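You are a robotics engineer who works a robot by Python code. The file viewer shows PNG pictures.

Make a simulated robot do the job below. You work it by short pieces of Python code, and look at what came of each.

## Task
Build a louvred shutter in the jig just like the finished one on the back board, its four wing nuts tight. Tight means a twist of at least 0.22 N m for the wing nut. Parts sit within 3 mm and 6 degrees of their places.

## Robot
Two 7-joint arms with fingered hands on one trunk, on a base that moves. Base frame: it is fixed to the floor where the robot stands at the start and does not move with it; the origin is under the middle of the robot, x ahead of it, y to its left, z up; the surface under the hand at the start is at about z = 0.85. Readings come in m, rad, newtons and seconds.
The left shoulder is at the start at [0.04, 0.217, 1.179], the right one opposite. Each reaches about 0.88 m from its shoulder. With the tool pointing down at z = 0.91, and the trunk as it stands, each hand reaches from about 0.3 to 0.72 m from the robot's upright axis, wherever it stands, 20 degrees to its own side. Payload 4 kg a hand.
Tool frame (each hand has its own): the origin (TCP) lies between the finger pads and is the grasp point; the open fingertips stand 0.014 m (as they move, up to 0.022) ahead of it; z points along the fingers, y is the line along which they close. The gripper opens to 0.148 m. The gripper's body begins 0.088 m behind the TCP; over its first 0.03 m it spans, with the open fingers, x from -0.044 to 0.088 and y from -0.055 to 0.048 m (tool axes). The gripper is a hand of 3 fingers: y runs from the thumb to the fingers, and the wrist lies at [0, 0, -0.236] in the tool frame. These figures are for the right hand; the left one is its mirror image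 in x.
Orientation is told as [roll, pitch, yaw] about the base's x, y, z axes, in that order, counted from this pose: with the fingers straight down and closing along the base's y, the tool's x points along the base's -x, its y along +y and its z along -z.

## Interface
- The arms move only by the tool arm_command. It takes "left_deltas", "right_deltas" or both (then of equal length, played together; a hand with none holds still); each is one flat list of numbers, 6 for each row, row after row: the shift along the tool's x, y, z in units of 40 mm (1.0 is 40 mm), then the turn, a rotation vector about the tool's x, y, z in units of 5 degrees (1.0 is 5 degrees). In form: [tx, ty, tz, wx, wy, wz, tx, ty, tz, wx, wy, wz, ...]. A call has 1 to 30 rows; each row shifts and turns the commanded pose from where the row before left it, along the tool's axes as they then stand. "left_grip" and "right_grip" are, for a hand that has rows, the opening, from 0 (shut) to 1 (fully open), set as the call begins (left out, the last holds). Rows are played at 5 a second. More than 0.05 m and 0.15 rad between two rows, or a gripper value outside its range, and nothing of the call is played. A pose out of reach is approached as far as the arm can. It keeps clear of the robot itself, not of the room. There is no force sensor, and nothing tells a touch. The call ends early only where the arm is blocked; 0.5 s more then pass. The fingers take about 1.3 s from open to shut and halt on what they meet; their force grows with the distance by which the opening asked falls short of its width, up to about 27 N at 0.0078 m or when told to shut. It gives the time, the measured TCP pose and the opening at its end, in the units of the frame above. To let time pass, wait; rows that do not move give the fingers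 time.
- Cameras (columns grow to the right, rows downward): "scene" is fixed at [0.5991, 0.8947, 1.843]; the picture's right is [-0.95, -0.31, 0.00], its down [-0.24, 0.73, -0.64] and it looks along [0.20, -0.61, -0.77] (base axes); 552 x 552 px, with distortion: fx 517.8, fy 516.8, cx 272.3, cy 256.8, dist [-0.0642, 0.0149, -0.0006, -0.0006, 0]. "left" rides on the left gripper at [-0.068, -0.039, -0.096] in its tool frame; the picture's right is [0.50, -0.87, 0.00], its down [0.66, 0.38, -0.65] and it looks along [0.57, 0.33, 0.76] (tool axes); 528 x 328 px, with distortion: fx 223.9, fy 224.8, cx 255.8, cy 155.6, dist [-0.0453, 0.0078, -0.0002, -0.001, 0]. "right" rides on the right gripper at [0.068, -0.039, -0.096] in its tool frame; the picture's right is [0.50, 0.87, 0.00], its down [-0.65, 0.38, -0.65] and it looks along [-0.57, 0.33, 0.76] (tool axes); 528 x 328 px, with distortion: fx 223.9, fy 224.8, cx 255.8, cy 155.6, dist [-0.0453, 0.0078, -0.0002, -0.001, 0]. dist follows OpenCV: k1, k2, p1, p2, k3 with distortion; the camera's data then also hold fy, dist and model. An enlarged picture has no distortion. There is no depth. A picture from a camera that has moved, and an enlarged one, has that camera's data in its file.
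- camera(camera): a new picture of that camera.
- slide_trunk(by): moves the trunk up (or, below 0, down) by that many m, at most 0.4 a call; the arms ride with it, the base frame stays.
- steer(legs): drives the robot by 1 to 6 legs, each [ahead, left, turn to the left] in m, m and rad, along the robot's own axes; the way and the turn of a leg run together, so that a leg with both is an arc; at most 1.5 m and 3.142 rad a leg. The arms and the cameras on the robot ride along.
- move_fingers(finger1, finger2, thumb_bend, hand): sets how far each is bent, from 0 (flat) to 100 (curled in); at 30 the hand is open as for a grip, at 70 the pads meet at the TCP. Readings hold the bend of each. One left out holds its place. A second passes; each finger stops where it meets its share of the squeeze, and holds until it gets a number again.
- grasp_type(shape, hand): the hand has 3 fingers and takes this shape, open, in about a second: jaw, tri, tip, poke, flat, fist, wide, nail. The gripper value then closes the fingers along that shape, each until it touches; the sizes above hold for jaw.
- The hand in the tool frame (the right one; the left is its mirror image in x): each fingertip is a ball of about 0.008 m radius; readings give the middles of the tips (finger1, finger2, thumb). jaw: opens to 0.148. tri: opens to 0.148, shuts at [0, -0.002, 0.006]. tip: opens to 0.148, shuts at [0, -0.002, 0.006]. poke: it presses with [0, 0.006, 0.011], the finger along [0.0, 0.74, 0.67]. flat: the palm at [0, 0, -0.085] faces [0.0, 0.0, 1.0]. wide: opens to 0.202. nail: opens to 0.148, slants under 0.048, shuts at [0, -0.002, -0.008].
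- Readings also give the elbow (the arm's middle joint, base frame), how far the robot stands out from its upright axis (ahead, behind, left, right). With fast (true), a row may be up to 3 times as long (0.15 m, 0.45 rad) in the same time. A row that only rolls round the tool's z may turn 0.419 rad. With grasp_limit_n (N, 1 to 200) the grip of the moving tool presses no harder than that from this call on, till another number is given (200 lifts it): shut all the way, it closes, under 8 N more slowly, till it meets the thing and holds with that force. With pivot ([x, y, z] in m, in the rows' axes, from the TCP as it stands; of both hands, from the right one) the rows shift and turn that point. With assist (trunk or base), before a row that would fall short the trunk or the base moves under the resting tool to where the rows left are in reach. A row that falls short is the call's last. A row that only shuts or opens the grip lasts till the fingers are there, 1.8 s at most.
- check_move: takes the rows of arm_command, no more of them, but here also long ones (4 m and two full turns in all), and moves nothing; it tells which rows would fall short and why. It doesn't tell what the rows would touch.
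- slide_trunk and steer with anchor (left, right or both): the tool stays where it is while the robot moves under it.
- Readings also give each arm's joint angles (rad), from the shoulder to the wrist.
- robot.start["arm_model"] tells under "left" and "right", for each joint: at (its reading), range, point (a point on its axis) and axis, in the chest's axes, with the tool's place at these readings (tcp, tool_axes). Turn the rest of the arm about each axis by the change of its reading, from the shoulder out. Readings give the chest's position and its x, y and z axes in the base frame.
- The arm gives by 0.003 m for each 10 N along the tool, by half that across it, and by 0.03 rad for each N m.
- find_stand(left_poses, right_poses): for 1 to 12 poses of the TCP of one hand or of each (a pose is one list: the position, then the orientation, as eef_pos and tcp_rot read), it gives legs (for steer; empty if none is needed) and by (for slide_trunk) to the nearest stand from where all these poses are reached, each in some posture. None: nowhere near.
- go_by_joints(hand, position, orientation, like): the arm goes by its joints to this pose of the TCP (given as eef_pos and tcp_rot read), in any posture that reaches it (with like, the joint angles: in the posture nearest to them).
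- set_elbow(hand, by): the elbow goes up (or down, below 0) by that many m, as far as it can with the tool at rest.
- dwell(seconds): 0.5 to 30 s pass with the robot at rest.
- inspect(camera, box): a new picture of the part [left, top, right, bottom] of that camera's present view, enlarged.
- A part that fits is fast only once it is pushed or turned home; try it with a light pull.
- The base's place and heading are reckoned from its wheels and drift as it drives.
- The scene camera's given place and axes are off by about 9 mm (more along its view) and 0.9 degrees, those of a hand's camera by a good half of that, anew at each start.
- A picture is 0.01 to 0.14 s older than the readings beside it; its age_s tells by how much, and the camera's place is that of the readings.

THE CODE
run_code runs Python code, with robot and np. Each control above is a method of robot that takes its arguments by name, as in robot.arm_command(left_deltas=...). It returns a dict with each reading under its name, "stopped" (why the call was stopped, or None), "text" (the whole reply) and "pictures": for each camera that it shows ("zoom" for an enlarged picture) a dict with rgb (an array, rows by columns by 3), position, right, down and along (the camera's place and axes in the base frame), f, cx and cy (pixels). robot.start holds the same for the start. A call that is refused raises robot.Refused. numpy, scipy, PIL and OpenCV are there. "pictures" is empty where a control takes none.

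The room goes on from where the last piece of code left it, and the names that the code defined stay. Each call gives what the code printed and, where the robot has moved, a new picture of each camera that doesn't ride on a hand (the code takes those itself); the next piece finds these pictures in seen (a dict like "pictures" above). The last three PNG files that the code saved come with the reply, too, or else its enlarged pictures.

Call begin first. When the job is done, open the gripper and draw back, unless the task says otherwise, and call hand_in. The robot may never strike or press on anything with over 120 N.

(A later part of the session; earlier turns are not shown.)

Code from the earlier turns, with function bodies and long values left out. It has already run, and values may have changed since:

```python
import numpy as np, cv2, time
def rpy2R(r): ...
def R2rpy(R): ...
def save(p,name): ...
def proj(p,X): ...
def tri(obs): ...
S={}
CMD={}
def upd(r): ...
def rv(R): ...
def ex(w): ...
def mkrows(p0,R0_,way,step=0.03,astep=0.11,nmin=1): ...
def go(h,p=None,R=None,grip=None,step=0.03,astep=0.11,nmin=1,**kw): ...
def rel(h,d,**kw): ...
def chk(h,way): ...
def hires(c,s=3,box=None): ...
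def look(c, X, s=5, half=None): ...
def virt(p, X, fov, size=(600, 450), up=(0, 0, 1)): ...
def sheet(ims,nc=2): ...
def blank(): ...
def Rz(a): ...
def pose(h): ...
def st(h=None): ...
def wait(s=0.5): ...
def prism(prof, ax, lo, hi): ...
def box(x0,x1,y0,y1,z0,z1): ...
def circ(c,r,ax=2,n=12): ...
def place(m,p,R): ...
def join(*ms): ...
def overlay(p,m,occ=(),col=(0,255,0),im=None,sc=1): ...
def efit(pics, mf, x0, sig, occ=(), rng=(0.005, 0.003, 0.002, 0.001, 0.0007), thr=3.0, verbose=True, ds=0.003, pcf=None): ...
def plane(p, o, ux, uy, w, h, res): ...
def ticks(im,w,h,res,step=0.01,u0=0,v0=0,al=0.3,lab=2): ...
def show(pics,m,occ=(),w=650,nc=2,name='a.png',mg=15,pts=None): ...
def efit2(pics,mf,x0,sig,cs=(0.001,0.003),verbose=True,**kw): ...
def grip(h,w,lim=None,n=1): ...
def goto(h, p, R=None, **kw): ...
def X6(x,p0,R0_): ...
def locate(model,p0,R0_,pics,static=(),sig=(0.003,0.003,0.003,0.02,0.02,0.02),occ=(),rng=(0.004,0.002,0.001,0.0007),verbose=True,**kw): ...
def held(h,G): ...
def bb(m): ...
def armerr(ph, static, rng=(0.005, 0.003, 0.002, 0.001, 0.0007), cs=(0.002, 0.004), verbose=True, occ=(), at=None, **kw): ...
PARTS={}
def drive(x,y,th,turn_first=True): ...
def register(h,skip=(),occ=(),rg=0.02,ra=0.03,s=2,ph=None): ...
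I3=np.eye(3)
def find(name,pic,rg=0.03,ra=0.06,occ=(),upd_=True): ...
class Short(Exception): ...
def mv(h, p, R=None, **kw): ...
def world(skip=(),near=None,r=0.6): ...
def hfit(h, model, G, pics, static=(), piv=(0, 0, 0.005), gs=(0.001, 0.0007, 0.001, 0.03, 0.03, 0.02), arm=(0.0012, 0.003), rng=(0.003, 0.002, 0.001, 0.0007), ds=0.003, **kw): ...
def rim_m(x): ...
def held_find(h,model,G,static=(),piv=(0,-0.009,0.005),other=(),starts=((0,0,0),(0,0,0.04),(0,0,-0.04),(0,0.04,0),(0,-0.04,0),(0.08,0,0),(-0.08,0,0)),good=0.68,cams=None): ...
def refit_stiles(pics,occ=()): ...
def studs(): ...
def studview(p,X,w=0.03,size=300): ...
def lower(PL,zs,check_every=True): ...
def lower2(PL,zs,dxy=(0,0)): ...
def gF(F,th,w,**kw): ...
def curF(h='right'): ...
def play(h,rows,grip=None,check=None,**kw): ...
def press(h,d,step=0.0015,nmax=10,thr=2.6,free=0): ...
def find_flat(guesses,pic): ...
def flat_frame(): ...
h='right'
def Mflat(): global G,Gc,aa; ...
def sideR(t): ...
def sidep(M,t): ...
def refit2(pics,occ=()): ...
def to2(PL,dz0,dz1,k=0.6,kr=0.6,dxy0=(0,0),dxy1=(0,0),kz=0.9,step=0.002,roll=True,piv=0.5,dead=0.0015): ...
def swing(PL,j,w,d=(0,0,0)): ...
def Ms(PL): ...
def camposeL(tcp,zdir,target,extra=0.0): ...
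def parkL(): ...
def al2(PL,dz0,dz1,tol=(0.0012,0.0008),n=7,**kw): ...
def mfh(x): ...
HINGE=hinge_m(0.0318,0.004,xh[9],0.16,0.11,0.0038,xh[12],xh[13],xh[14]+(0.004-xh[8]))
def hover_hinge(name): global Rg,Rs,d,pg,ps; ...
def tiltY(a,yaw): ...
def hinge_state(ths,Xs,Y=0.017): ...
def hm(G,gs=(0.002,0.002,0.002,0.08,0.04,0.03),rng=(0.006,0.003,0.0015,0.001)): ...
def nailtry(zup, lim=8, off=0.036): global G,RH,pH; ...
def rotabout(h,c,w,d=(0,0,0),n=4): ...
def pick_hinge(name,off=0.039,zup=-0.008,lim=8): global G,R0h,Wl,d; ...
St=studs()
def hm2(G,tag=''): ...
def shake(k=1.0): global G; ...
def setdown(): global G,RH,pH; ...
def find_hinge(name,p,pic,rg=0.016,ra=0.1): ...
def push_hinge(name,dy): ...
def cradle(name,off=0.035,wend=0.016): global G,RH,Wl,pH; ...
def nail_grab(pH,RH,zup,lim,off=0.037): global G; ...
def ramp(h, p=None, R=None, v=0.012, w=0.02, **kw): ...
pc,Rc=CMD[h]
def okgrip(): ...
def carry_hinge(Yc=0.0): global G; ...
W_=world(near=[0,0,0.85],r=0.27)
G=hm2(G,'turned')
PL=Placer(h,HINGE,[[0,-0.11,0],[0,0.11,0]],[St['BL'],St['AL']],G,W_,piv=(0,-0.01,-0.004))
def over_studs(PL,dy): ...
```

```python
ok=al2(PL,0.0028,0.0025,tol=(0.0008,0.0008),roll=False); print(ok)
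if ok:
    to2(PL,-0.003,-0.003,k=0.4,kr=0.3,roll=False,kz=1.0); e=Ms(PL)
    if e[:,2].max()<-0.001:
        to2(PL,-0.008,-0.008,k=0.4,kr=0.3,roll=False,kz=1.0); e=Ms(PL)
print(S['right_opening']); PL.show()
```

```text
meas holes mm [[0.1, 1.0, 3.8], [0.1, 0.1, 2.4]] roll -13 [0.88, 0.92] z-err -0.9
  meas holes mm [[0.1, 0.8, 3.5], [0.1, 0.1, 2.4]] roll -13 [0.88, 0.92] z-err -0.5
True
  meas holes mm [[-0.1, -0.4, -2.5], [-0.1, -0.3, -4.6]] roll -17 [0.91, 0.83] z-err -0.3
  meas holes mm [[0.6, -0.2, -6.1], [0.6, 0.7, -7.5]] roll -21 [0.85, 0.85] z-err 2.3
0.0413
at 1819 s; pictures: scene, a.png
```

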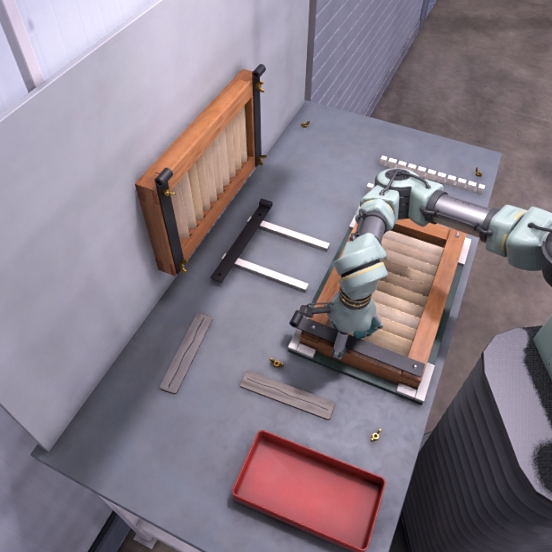

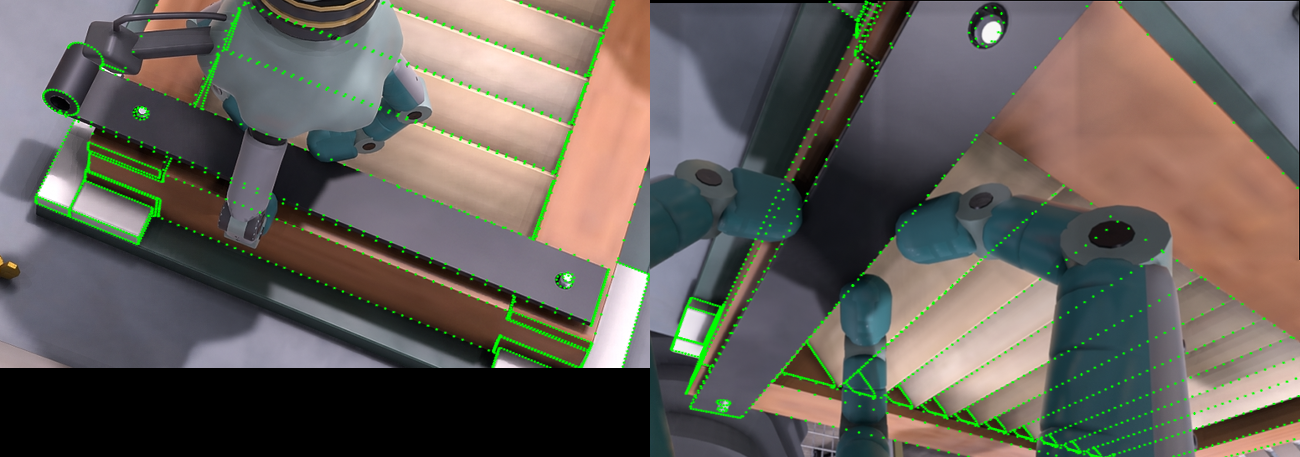

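```python
def drop_hinge(name):
    rel(h,[0,0,-0.002],check=False); grip(h,0.05); wait(); rel(h,[0,0,0.02],step=0.005); rel(h,[0,-0.02,0.05],step=0.02); wait()
    p0=PL.p-[0,0,0.0128]
    z=look('scene',bb(place(HINGE,p0,PL.R)),6,20); ph=hires(h,2)
    p1,R1=locate(HINGE,p0,PL.R,[z,ph],W_,sig=(.001,.001,.003,.01,.02,.005),rng=(0.003,0.002,0.001,0.0007)); PARTS[name]=(HINGE,p1,R1)
    show(locate.pc,locate.m,w=650,nc=2,pts=bb(place(HINGE,p1,R1)),mg=40)
drop_hinge('hingeL')
```

```text
loc [0.001  0.198  0.9054] rot [ 0.0099 -0.0019  1.5675] d [ 0.7 -0.1 -0.7  7.5  5.1 -4.7] sd [0.1 0.1 0.2 6.3 2.1 1.1] [(1172, 901), (1117, 681)] [[2.6, -1.0, -0.4]]
at 1824 s; pictures: scene, a.png
```

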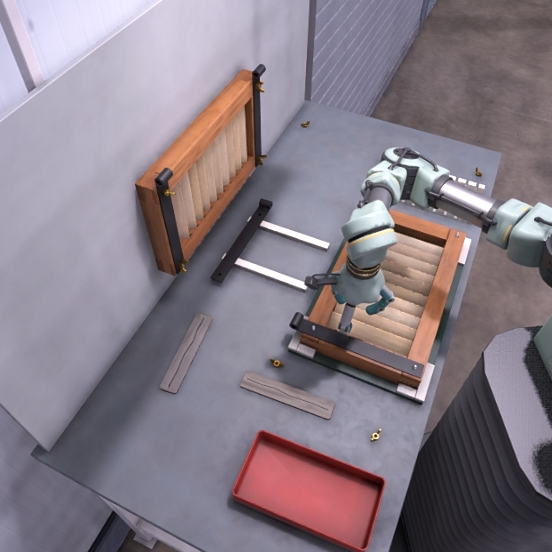

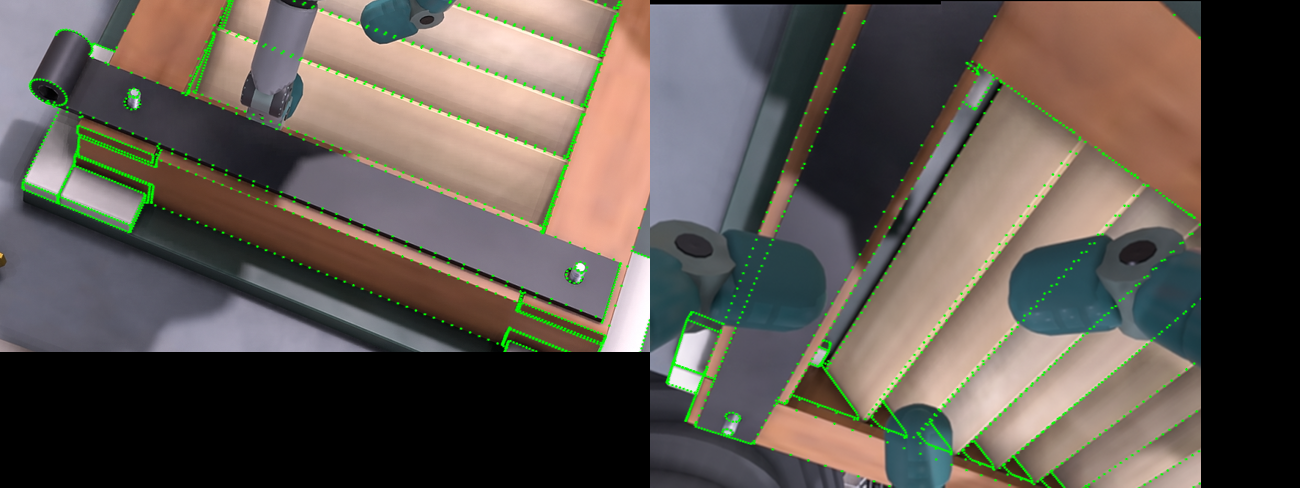

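```python
go(h,[0.1,0.05,1.04],[0,0,2.3],step=0.025); go(h,[0.12,-0.02,1.04],[0,0,1.4],step=0.025)
upd(robot.grasp_type(shape='jaw',hand='right')); grip(h,0.0615,lim=10)
drive(-0.43,0.12,0.88)
go(h,[0.18,-0.05,1.03],[0,0,np.pi/2],step=0.025); wait(); ph=register(h,rg=0.026); print(register.ok)
go(h,[0.28,-0.013,0.93],tiltY(0.12,np.pi/2),step=0.02); wait(); st(h)
MODEL=join(box(0.436,0.4795,-0.22,0.22,0.937,0.977),box(0.436,0.4795,-0.22,0.22,1.157,1.197))
ph=hires(h,2); zs=look('scene',[[0.43,0.25,0.92],[0.43,-0.25,1.25],[0.43,0.25,1.25],[0.43,-0.25,0.92]],4,10)
xm,pcs=efit2([zs,ph],lambda x:join(box(x[0],0.4795,-0.22,0.22,x[1],x[1]+0.04),box(x[0],0.4795,-0.22,0.22,x[1]+0.22,x[1]+0.26)),[0.436,0.937],[.003,.004],rng=(0.005,0.003,0.002,0.001))
save(sheet([overlay(zs,MODEL,sc=0.6),overlay(ph,MODEL)]),'a.png')
```

```text
drive None [-0.429   0.121   0.8768]
register: shift mm [0.5 0.8] turn mrad 0.7 dz 1.7 tilt [-2.3  0.7] score 10.84/9.64 [(2016, 1062)] base [-0.4286  0.1212  0.8775]
True
right [ 0.2806 -0.0123  0.9305] [-0.117 -0.002  1.572] open 0.0603 err [0.6 0.7 0.5] [2. 3. 1.] q [ 1.21  1.62 -1.29  1.62 -2.17  1.7   0.38] elb [ 0.05 -0.21  1.19]
fit [0.4336 0.9399] sd [0.1 0.2] [(408, 183), (0, 0)] cams [[0.0, 0.0, 0.0, 0.0, 0.0, 0.0]]
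at 1840 s; pictures: scene
```

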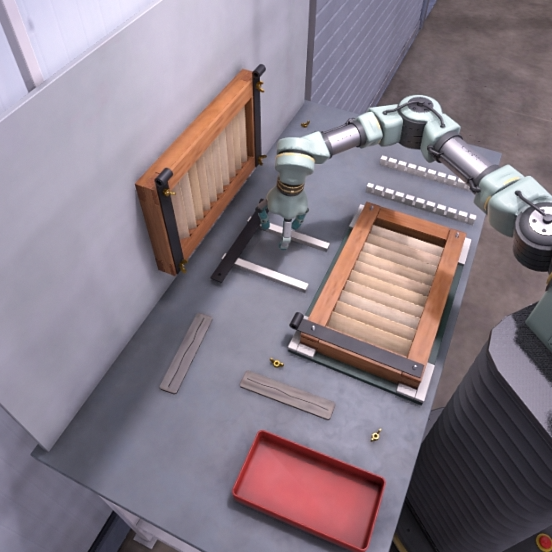

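```python
Rg=tiltY(0.13,np.pi/2); _,p2,R2=PARTS['h2']
T=np.array(S['right_fingertips']); th=T[2]
def tcp_for_thumb(X,Y,Z): return np.array([X,Y,Z])-Rg@th
goto(h,tcp_for_thumb(0.36,-0.012,0.885),Rg,step=0.01); wait()
ph=hires(h,2); d,w=armerr(ph,world(near=p2,r=0.45),thr=1.5)
mv(h,tcp_for_thumb(0.4035,-0.012,0.885)-d*[1,1,0.6],step=0.006); st(h)
z1=look('scene',[0.39,-0.01,0.89],6,40)
mv(h,tcp_for_thumb(0.4035,-0.012,0.8675)-d*[1,1,0.6],step=0.003); st(h); pt,Rt=pose(h); print(pt+np.array(S['right_fingertips'])@Rt.T)
z2=look('scene',[0.39,-0.01,0.89],6,40)
rel(h,[-0.03,0,0],step=0.004); z3=look('scene',[0.37,0.02,0.88],5,60)
save(sheet([z1['rgb'][:480,:480],z2['rgb'][:480,:480],z3['rgb'][:600,:600]],3),'a.png'); save(hires(h,1),'b.png')
```

```text
armerr mm [ 0.6  0.3 -1.3] mrad [-2.3  1.   0.5] sd [0.4 0.5 0.3 0.9 1.1 1.4] [(392, 194)]
right [ 0.3626 -0.0115  0.8835] [-0.132 -0.003  1.57 ] open 0.0603 err [ 1.1  2.8 -2.3] [ 2.  2. -1.] q [ 1.18  1.41 -1.31  1.16 -2.12  1.58  0.17] elb [ 0.09 -0.15  1.16]
right [ 0.3626 -0.0127  0.871 ] [-0.133 -0.003  1.57 ] open 0.0604 err [ 0.5  2.4 -0.1] [ 2.  1. -1.] q [ 1.15  1.4  -1.31  1.15 -2.1   1.54  0.18] elb [ 0.09 -0.15  1.16]
[[ 0.3443 -0.0452  0.8619]
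 [ 0.3451  0.0204  0.8628]
 [ 0.4023 -0.0128  0.8706]]
at 1849 s; pictures: scene, a.png, b.png
```

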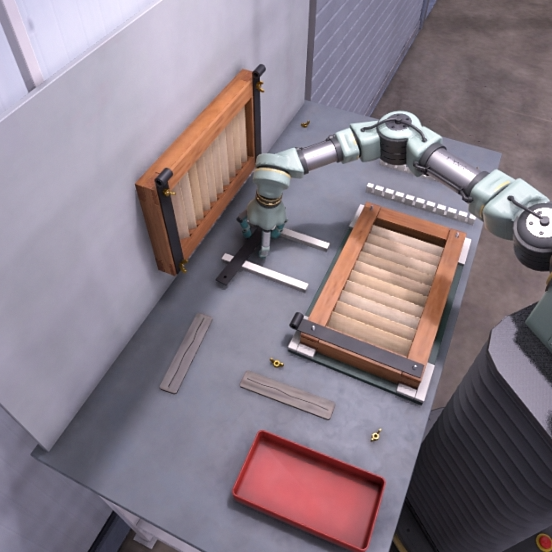

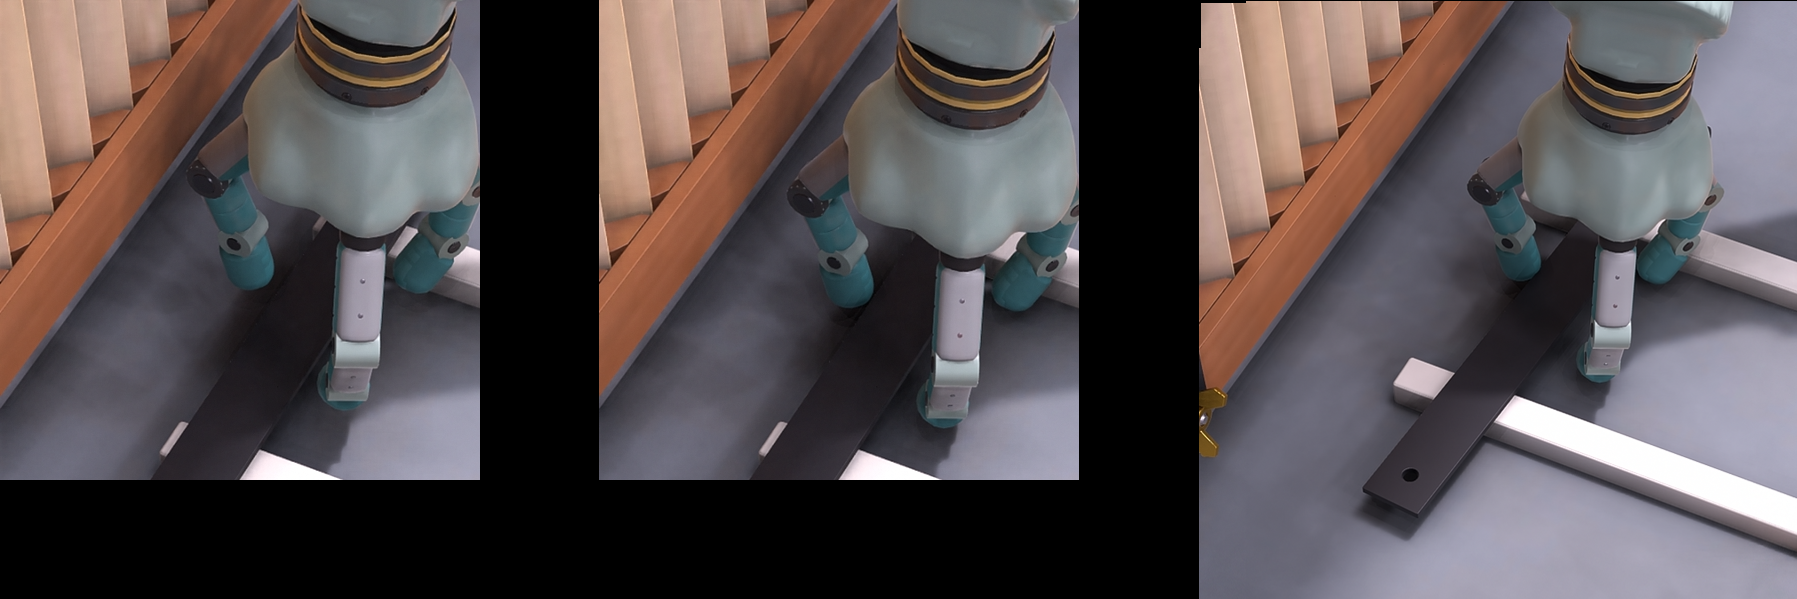

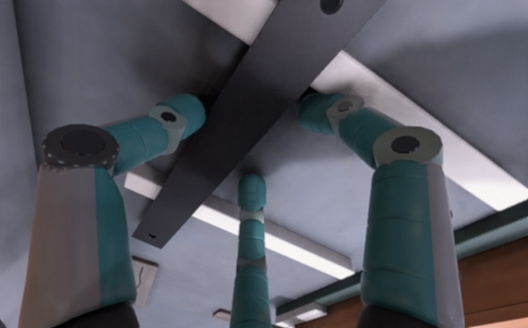

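```python
rel(h,[0.003,0.005,-0.001],step=0.003,check=False); rel(h,[-0.045,0,0],step=0.005); z1=look('scene',[0.32,0.02,0.88],4,80)
rel(h,[-0.04,0,0],step=0.005); rel(h,[0.003,0,0],check=False); rel(h,[0,0,0.04],step=0.008)
go(h,[0.17,-0.08,1.0],[0,0,1.4],step=0.02); wait()
zs=look('scene',[[0.42,0.2,0.87],[0.17,0.1,0.85],[0.42,-0.16,0.89],[0.2,-0.16,0.89]],6,8)
PARTS['h2']=(HINGE,np.array([0.273,0.018,0.8657]),I3); pH,RH=find('h2',zs,rg=0.016,ra=0.2)
save(overlay(zs,place(HINGE,pH,RH)),'a.png')
```

```text
loc [0.2719 0.0209 0.8657] rot [ 0.      0.     -0.1307] d [ 0.9  0.9  0.   0.   0.  -0.7] sd [0.1 0.2 0.  0.  0.  0.8] [(191, 158)] []
h2 score 8.54 7.22
at 1860 s; pictures: scene, a.png
```

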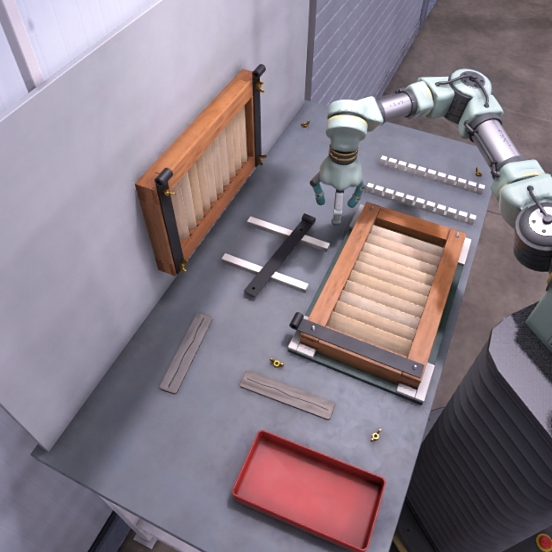

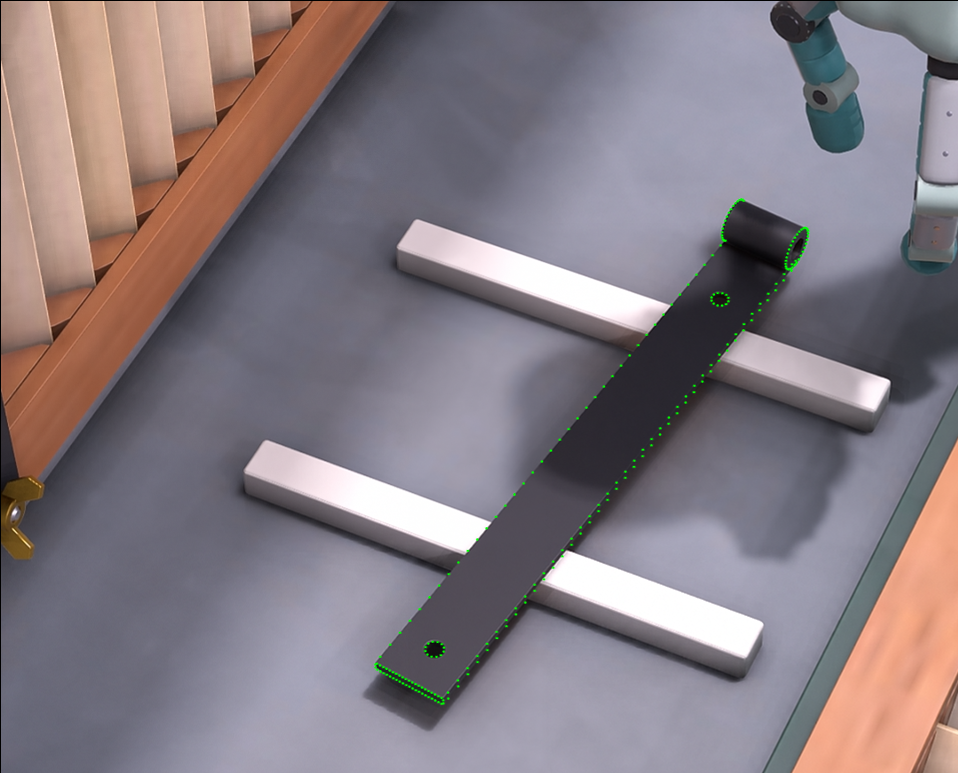

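```python
go(h,[0.15,0.08,1.04],[0,0,1.8],step=0.025)
drive(-0.44,-0.02,0.47)
go(h,[0.15,-0.08,1.03],[0,0,np.pi/2],step=0.025); wait(); ph=register(h,rg=0.026); print(register.ok)
print(chk(h,[(np.array([0.26,-0.014,0.86]),rpy2R([0,0,1.44])),(np.array([0.039,0,0.915]),rpy2R([0,0,1.44])),(np.array([0.039,0,0.915]),rpy2R([0,0,3.14])),(np.array([0.039,-0.207,0.915]),rpy2R([0,0,3.14]))]))
upd(robot.grasp_type(shape='nail',hand='right')); grip(h,0.053); wait()
PARTS.pop('h2'); Wl=world(near=pH,r=0.4)
nail_grab(pH,RH,-0.0085,8,off=0.0355)
okgrip(); pc,Rc=CMD[h]
rel(h,[-0.03,0,0.003],step=0.015); rel(h,[0.015,0,0],step=0.015); okgrip()
ramp(h,R=Rz(0.2)@Rc,w=0.04); ramp(h,R=Rz(0.12)@Rc,w=0.04); G=hm2(G,'tested')
show(locate.pc,locate.m,w=650,pts=bb(place(HINGE,*held(h,G))),mg=50)
```

```text
drive None [-0.4435 -0.0193  0.4805]
register: shift mm [-1.3 -0.3] turn mrad -3.0 dz -0.4 tilt [ 0.7 -2.2] score 12.01/9.94 [(2140, 1022)] base [-0.4446 -0.0179  0.4775]
True
every row is in reach
right fingertips at the last pose, as now bent (base frame): [[0.645, -0.078, 0.91], [0.578, -0.071, 0.91], [0.616, -0.016, 0.91]]
tcp-target [-0.  -0.   0.5] d [ 0.6 -0.2  1.1]
closed [0.74, 0.93] z 0.8654 mid(tool) [ 1.4 -9.4 -6.9] pitch,roll [0. 7.] tips [[18.7, 11.2, -8.8], [-19.8, 13.2, -9.9], [-0.4, -30.9, -7.7]]
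lifted [0.73, 0.94] z 0.8702 mid(tool) [ 1.7 -8.7 -6.1] pitch,roll [ 4. 79.] tips [[16.9, 12.5, -9.7], [-19.8, 13.2, -9.9], [-0.4, -30.9, -7.7]]
tested [0.59, 0.95] z 0.8733 mid(tool) [ 0.8 -8.3 -4.8] pitch,roll [-1. 76.] tips [[16.9, 12.5, -9.7], [-19.8, 13.2, -9.9], [-0.4, -30.9, -7.7]]
at 1894 s; pictures: scene, a.png
```

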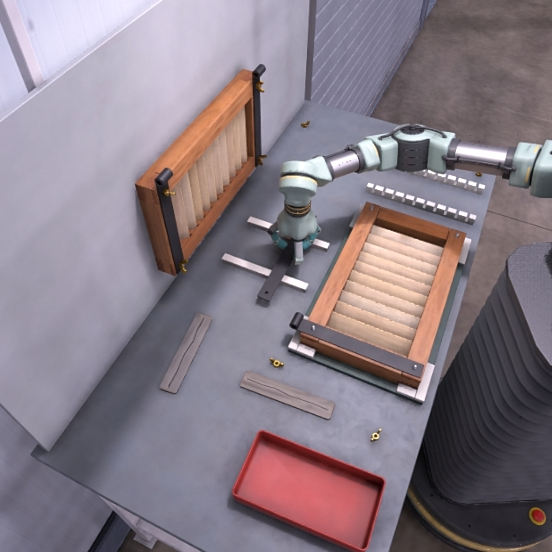

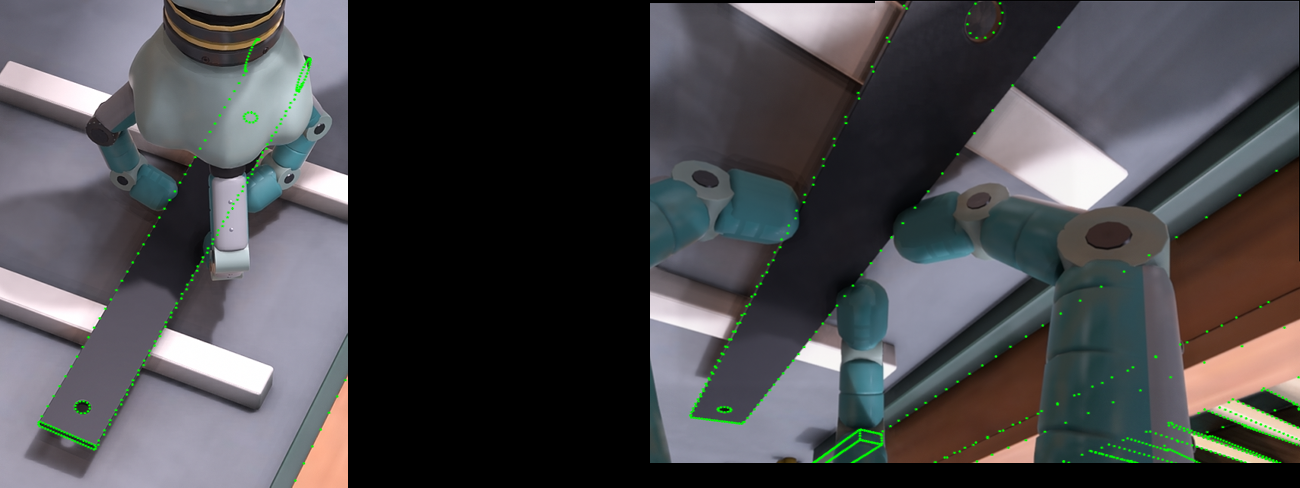

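```python
carry_hinge(-0.02)
W_=world(near=[0,0,0.85],r=0.27); Wl=W_
G=hm2(G,'turned')
PL=Placer(h,HINGE,[[0,-0.11,0],[0,0.11,0]],[St['BR'],St['AR']],G,W_,piv=(0,-0.01,-0.004)); PL.a=hfit.x[6:12]
over_studs(PL,0.04)
PL.show()
```

```text
right [ 0.0379 -0.0214  0.9159] [ 0.005 -0.004  3.125] open 0.0414 err [-1.1 -1.4  1.7] [-5.  5. -6.] q [ 1.46  0.86 -1.52  2.08 -2.27  1.93 -0.49] elb [ 0.04 -0.3   1.15]
[[0.0169, 0.0125, -0.0097], [-0.0198, 0.0132, -0.0099], [-0.0004, -0.0309, -0.0077]]
turned [0.84, 0.82] z 0.9187 mid(tool) [-1.2 -9.1 -5.4] pitch,roll [-11.  51.] tips [[16.9, 12.5, -9.7], [-19.8, 13.2, -9.9], [-0.4, -30.9, -7.7]]
  meas holes mm [[1.0, 39.2, 8.2], [1.0, 39.8, 7.2]] roll -38 [0.92, 0.9] z-err 2.2
  meas holes mm [[0.3, -2.4, 7.2], [0.3, -1.8, 6.5]] roll -33 [0.9, 0.92] z-err 1.6
at 1930 s; pictures: scene, a.png
```

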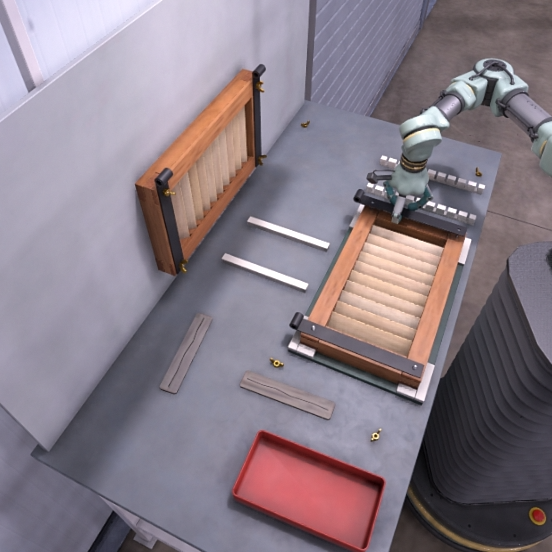

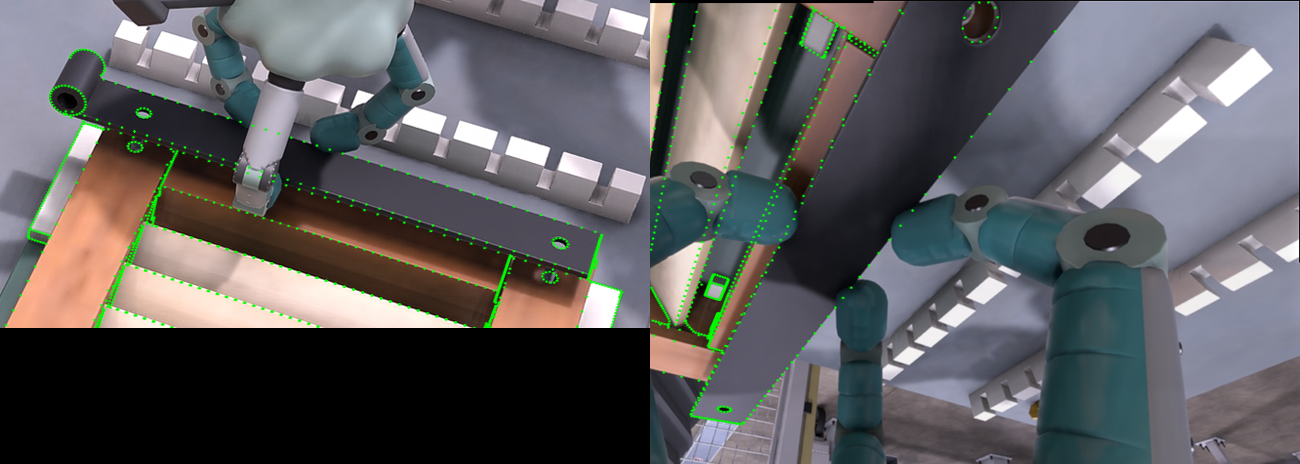

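```python
ok=al2(PL,0.0028,0.0025,tol=(0.0008,0.0008),roll=False,n=9); print(ok)
if ok:
    to2(PL,-0.003,-0.003,k=0.4,kr=0.3,roll=False,kz=1.0); e=Ms(PL)
    if e[:,2].max()<-0.001:
        to2(PL,-0.008,-0.008,k=0.4,kr=0.3,roll=False,kz=1.0); e=Ms(PL)
print(S['right_opening']); PL.show()
```

```text
meas holes mm [[-1.7, 0.6, 2.3], [-1.7, -0.4, 1.8]] roll -35 [0.9, 0.89] z-err 0.7
  meas holes mm [[-0.5, 0.9, 3.2], [-0.5, -0.1, 2.6]] roll -34 [0.88, 0.87] z-err 0.5
  meas holes mm [[-0.6, 0.9, 3.0], [-0.6, -0.1, 2.5]] roll -34 [0.9, 0.88] z-err 0.6
  meas holes mm [[0.0, -0.9, 2.3], [0.0, 0.2, 2.8]] roll -36 [0.9, 0.9] z-err 0.3
  meas holes mm [[-0.2, 0.3, 3.5], [-0.2, 0.8, 3.6]] roll -40 [0.91, 0.9] z-err 1.6
  meas holes mm [[1.5, -0.0, 2.6], [1.5, -0.9, 1.7]] roll -42 [0.89, 0.87] z-err 1.8
  meas holes mm [[0.3, 0.2, 3.3], [0.3, -0.5, 2.4]] roll -40 [0.9, 0.9] z-err 1.5
True
  meas holes mm [[0.5, -0.1, -2.9], [0.5, -0.7, -4.0]] roll -42 [0.91, 0.87] z-err 0.4
  meas holes mm [[-0.3, -0.4, -6.9], [-0.3, -0.5, -8.3]] roll -42 [0.72, 0.9] z-err 1.1
0.0414
at 1941 s; pictures: scene, a.png
```

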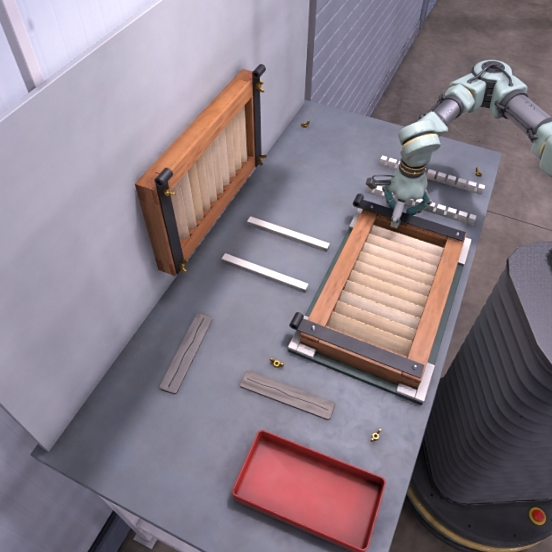

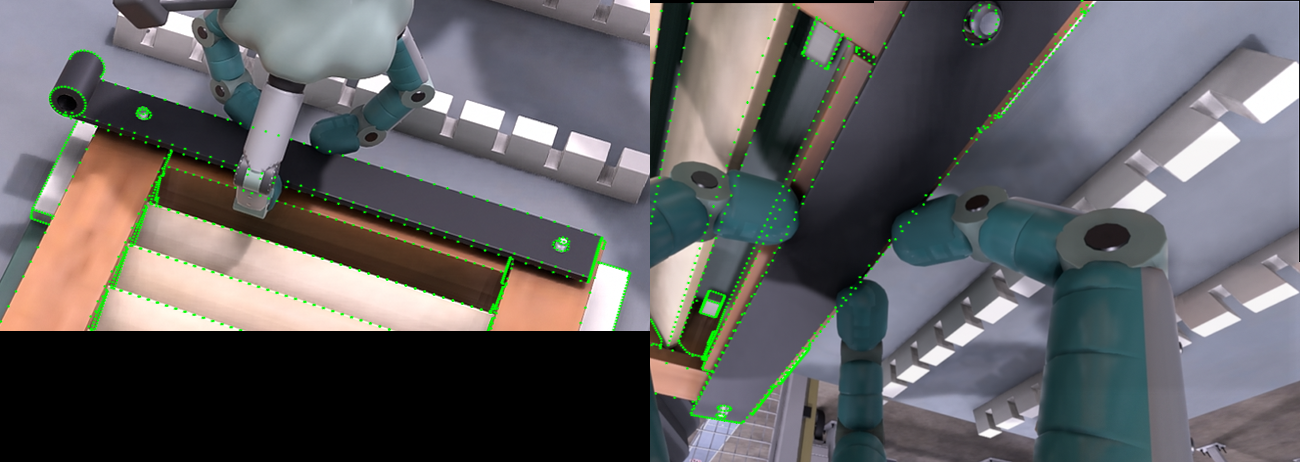

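```python
drop_hinge('hingeR')
NUT0={'n1':(0.158,0.277),'n2':(-0.083,0.34),'n3':(-0.118,-0.52),'n4':(0.426,-0.522)}
ims=[virt(look('scene',[x,y,0.857],6,20),[x,y,0.857],0.06,(400,400))['rgb'] for x,y in NUT0.values()]
save(sheet(ims,4),'b.png')
```

```text
loc [ 0.0003 -0.1987  0.9056] rot [-0.0033  0.0003  1.5739] d [ 0.1 -0.8 -0.5 -2.3 -1.9  1.7] sd [0.1 0.1 0.1 5.2 1.6 1.4] [(872, 669), (674, 471)] [[-0.8, -0.1, 0.3]]
at 1946 s; pictures: scene, a.png, b.png
```

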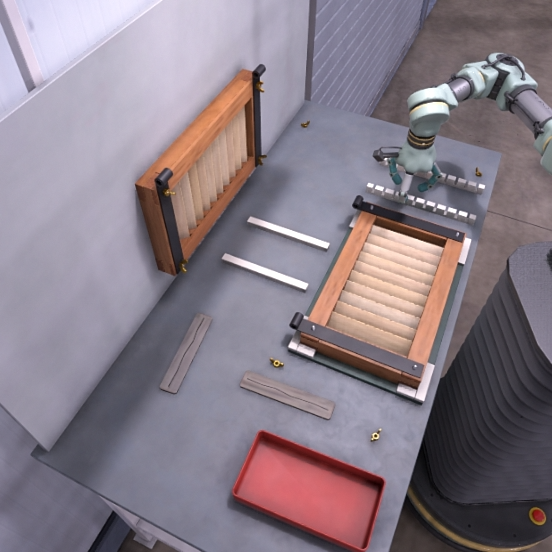

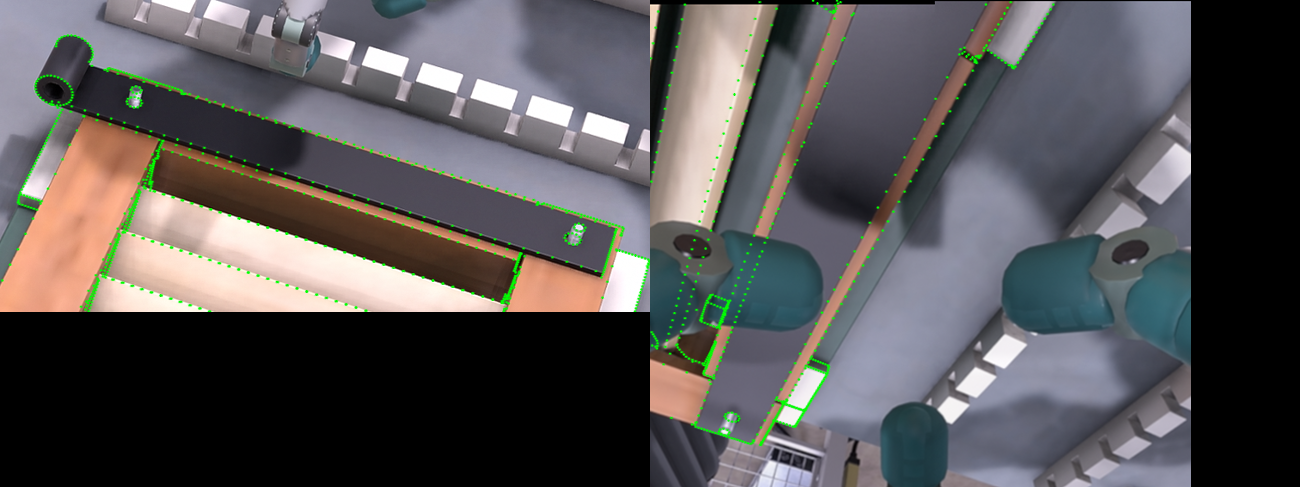

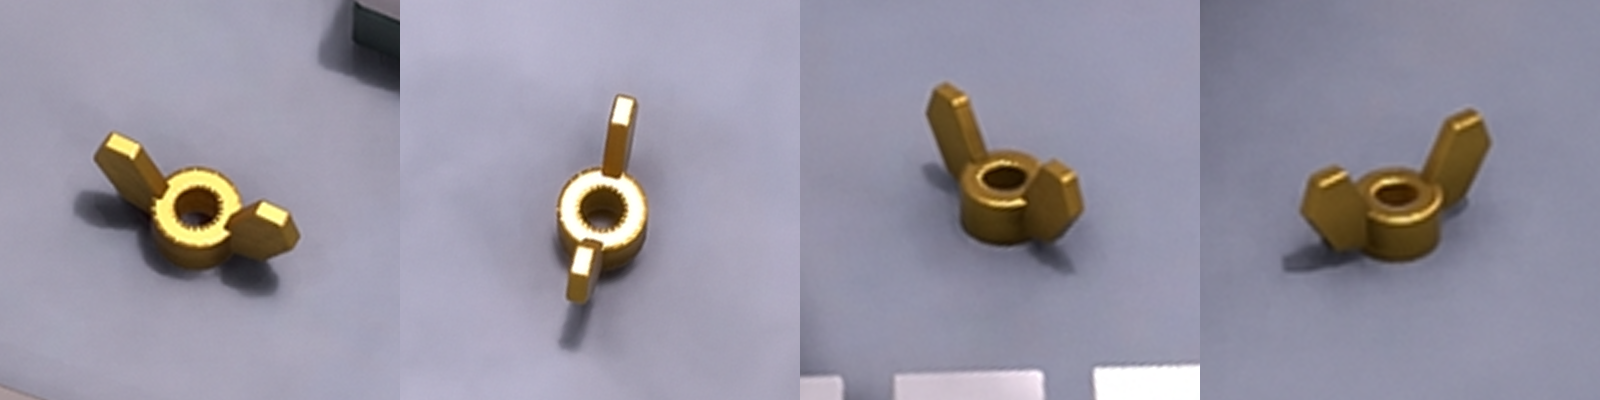

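```python
go(h,[0.0,-0.15,1.05],[0,0,2.4],step=0.025); go(h,[-0.02,-0.1,1.05],[0,0,1.6],step=0.025)
upd(robot.grasp_type(shape='jaw',hand='right')); grip(h,0.09,lim=10)
drive(-0.54,0.36,0.1)
go(h,[-0.04,0.14,1.03],[0,0,0.3],step=0.025); wait(); ph=register(h,rg=0.026); print(register.ok); st(h)
X=np.array([-0.083,0.34,0.858]); NP=[look('scene',X,6,20)]
for yw in(0.6,1.3,2.3):
    R=rpy2R([0,0,yw]); 
    go(h,X-R@[-0.07,0.04,0]+[0,0,0.075],R,step=0.025); wait()
    ph=hires(h,2); d,w=armerr(ph,world(near=[0,0.1,0.87],r=0.3),verbose=False)
    NP.append(look(h,X,6,32))
save(sheet([virt(p,X,0.055,(400,400))['rgb'] for p in NP],4),'a.png')
```

```text
drive None [-0.5448  0.3536  0.1075]
register: shift mm [ 5.4 -5.5] turn mrad -1.6 dz 0.2 tilt [2.9 5.1] score 9.93/8.03 [(1095, 692)] base [-0.539   0.3488  0.1059]
True
right [-0.0335  0.134   1.0299] [0.004 0.    0.303] open 0.0898 err [ 1.1 -0.4 -0.1] [4. 1. 5.] q [ 1.51  0.84 -1.21  1.84 -2.44  2.4   1.45] elb [-0.18 -0.09  1.18]
at 1969 s; pictures: scene, a.png
```

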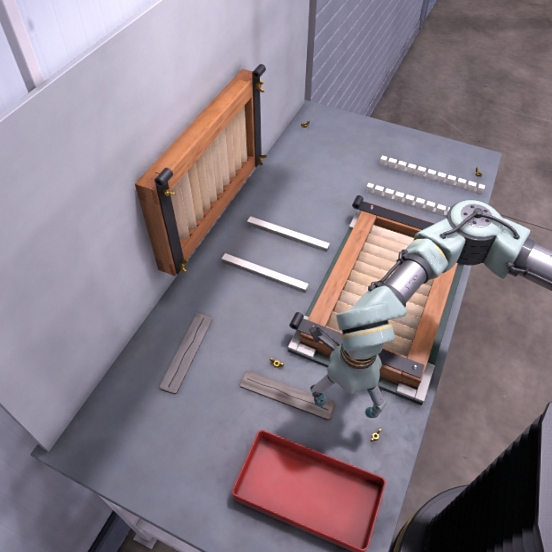

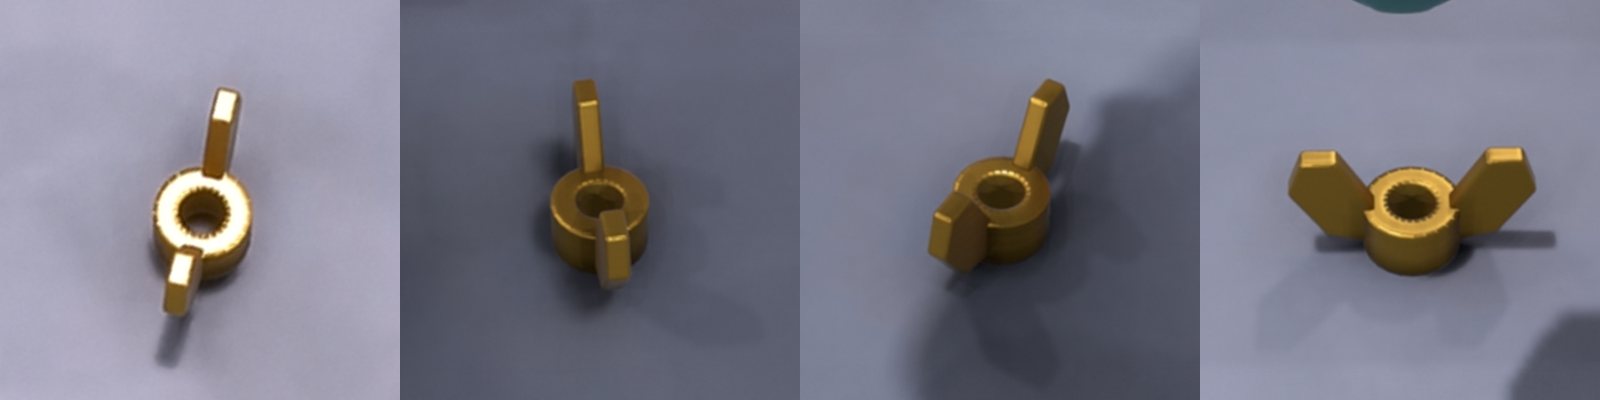

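```python
def nut_m(rb=0.0066,hb=0.0085,rh=0.0033,t=0.0032,u1=0.0105,z1=0.003,u2=0.0163,z2=0.0115,u3=0.0145,u4=0.0105,zt=0.018,u5=0.0055):
    E=circ([0,0,hb],rb,2,16)+circ([0,0,0],rb,2,16)+circ([0,0,hb],rh,2,10)
    an=np.linspace(0,2*np.pi,17)[:-1]; V=[np.array([[rb*np.cos(a),rb*np.sin(a),z] for a in an for z in(0,hb)])]
    for s in(-1,1):
        e,v=prism([(s*u5,0.0015),(s*u1,z1),(s*u2,z2),(s*u3,zt),(s*u4,zt),(s*u5,hb)],1,-t/2,t/2); E+=e; V.append(v)
    return np.array(E),V
Xb,_=tri([(p,proj(p,X)) for p in NP])
im=plane(NP[3],[-0.083,0.34,0.86],Rz(1.35)@[1,0,0],[0,0,1],0.05,0.03,0.00006); 
def mfn(x): return place(nut_m(*x[3:]),[x[0],x[1],0.85],Rz(x[2]))
x0=[-0.083,0.34,1.36,0.0066,0.0085,0.0033,0.0032,0.0105,0.003,0.0163,0.0115,0.0145,0.0105,0.018,0.0055]
xn,pcs=efit2(NP,mfn,x0,[.002,.002,.1]+[0]*12,rng=(0.003,0.002,0.001),ds=0.001,cs=(0.0015,0.001))
xn,pcs2=efit2(pcs,mfn,xn,[.0005,.0005,.03]+[.0007]*12,rng=(0.0015,0.001,0.0006,0.0004),ds=0.0007,cs=(0.0005,0.0005))
vs=[virt(p,[xn[0],xn[1],0.858],0.05,(400,400)) for p in pcs2]
save(sheet([overlay(v,mfn(xn)) for v in vs],4),'a.png')
save(ticks(plane(pcs2[3],[xn[0],xn[1],0.86],Rz(xn[2])@[1,0,0],[0,0,1],0.05,0.03,0.00006),0.05,0.03,0.00006,0.005,0,0.01,lab=1),'b.png')
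```

```text
fit [-0.0832  0.3422  1.2679  0.0066  0.0085  0.0033  0.0032  0.0105  0.003   0.0163  0.0115  0.0145  0.0105  0.018   0.0055] sd [0.1 0.1 4.4 0.  0.  0.  0.  0.  0.  0.  0.  0.  0.  0.  0. ] [(195, 143), (187, 167), (182, 131), (202, 143)] cams [[-0.4, 1.7, 1.3, 0.2, 0.0, 0.0], [0.0, 0.8, 0.5, 0.0, -0.0, -0.0], [-1.2, 1.0, 0.3, 0.1, 0.1, -0.0]]
fit [-0.0833  0.3421  1.2687  0.0066  0.0085  0.0035  0.0028  0.0112  0.0027  0.0168  0.0118  0.0147  0.0102  0.0174  0.0052] sd [0.1 0.1 3.6 0.1 0.2 0.1 0.1 0.4 0.6 0.1 0.3 0.1 0.1 0.2 0.1] [(293, 254), (279, 254), (271, 253), (292, 265)] cams [[-0.1, -0.2, -0.2, -0.1, 0.0, 0.0], [-0.1, -0.2, -0.1, -0.0, 0.0, 0.0], [-0.0, -0.2, -0.0, -0.0, -0.0, 0.0]]
at 1969 s; pictures: a.png, b.png
```

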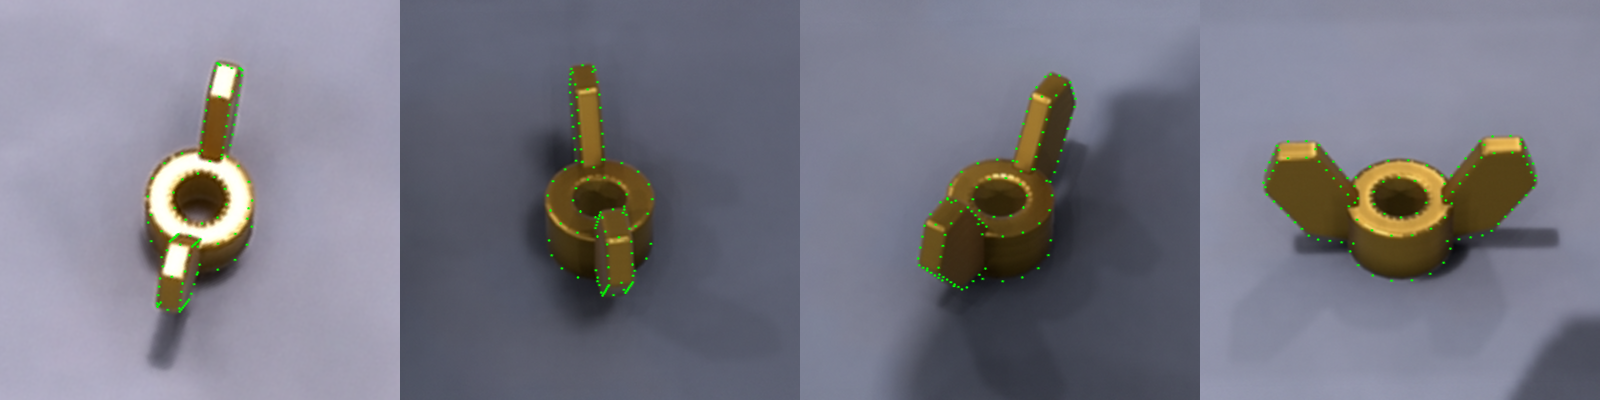

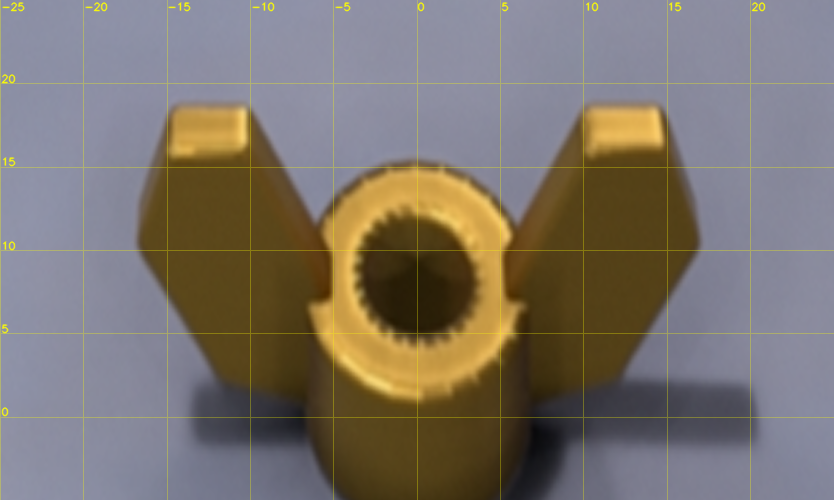

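```python
NUT=nut_m(0.0066,0.0085,0.0034,0.0028,0.0115,0.003,0.0168,0.0118,0.0147,0.0102,0.0174,0.0052)
def nutpics(X,other=()): return [look('scene',X,6,22),look(h,X,6,34)]+list(other)
def nut_loc(p,a,pics,sig=(.002,.002,0.0002,0,0,.1),cs=(0.0015,0.001),rng=(0.003,0.002,0.001,0.0006),verbose=True):
    R0_=Rz(a) if np.isscalar(a) else a
    x,pc=efit2(pics,lambda x:place(NUT,*X6(x,np.array(p),R0_)),np.zeros(6),np.array(sig,float),rng=rng,ds=0.0008,cs=cs,verbose=False)
    p1,R1=X6(x,np.array(p),R0_); nut_loc.pc=pc; nut_loc.q=[round(b/max(a_,1),2) for a_,b in efit.info]
    nut_loc.d=[q['position']-o['position'] for q,o in zip(pc,pics)]
    if verbose: print('nut',p1,'ang %.3f'%np.arctan2(R1[1,0],R1[0,0]),'tilt',(R1[:2,2]*1e3).round(0),nut_loc.q,[(d*1e3).round(1).tolist() for d in nut_loc.d[1:]])
    return p1,R1
def nutshow(pcs,p,R,name='a.png',w=0.06,ov=True,extra=()):
    vs=[virt(q,p+[0,0,0.006],w,(450,450)) for q in pcs]
    save(sheet([overlay(v,place(NUT,p,R)) for v in vs]+([v['rgb'] for v in vs] if ov else [])+list(extra),4),name)
pn=np.array([-0.0833,0.3421,0.85]); an=1.2687
yaw=an; Rg=rpy2R([0,0,yaw]); pg=pn+Rg[:,1]*0.0017+[0,0,0.0162]
goto(h,pg+[0,0,0.05],Rg,step=0.02,grip=0.036/0.148); mv(h,pg+[0,0,0.022],step=0.008); wait(); st(h)
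p1,R1=nut_loc(pn,an,nutpics(pn+[0,0,0.008])); d=nut_loc.d[1]
nutshow(nut_loc.pc,p1,R1)
```

```text
right [-0.0865  0.3432  0.8864] [-0.003  0.002  1.267] open 0.0358 err [-0.3 -0.8 -0.1] [-3. -2. -2.] q [ 1.35  0.38 -1.45  1.86 -2.45  2.05  1.18] elb [-0.12  0.07  1.11]
nut [-0.0833  0.3421  0.85  ] ang 1.275 tilt [0. 0.] [0.58, 0.97] [[-0.1, 1.9, 0.4]]
at 1975 s; pictures: scene, a.png
```

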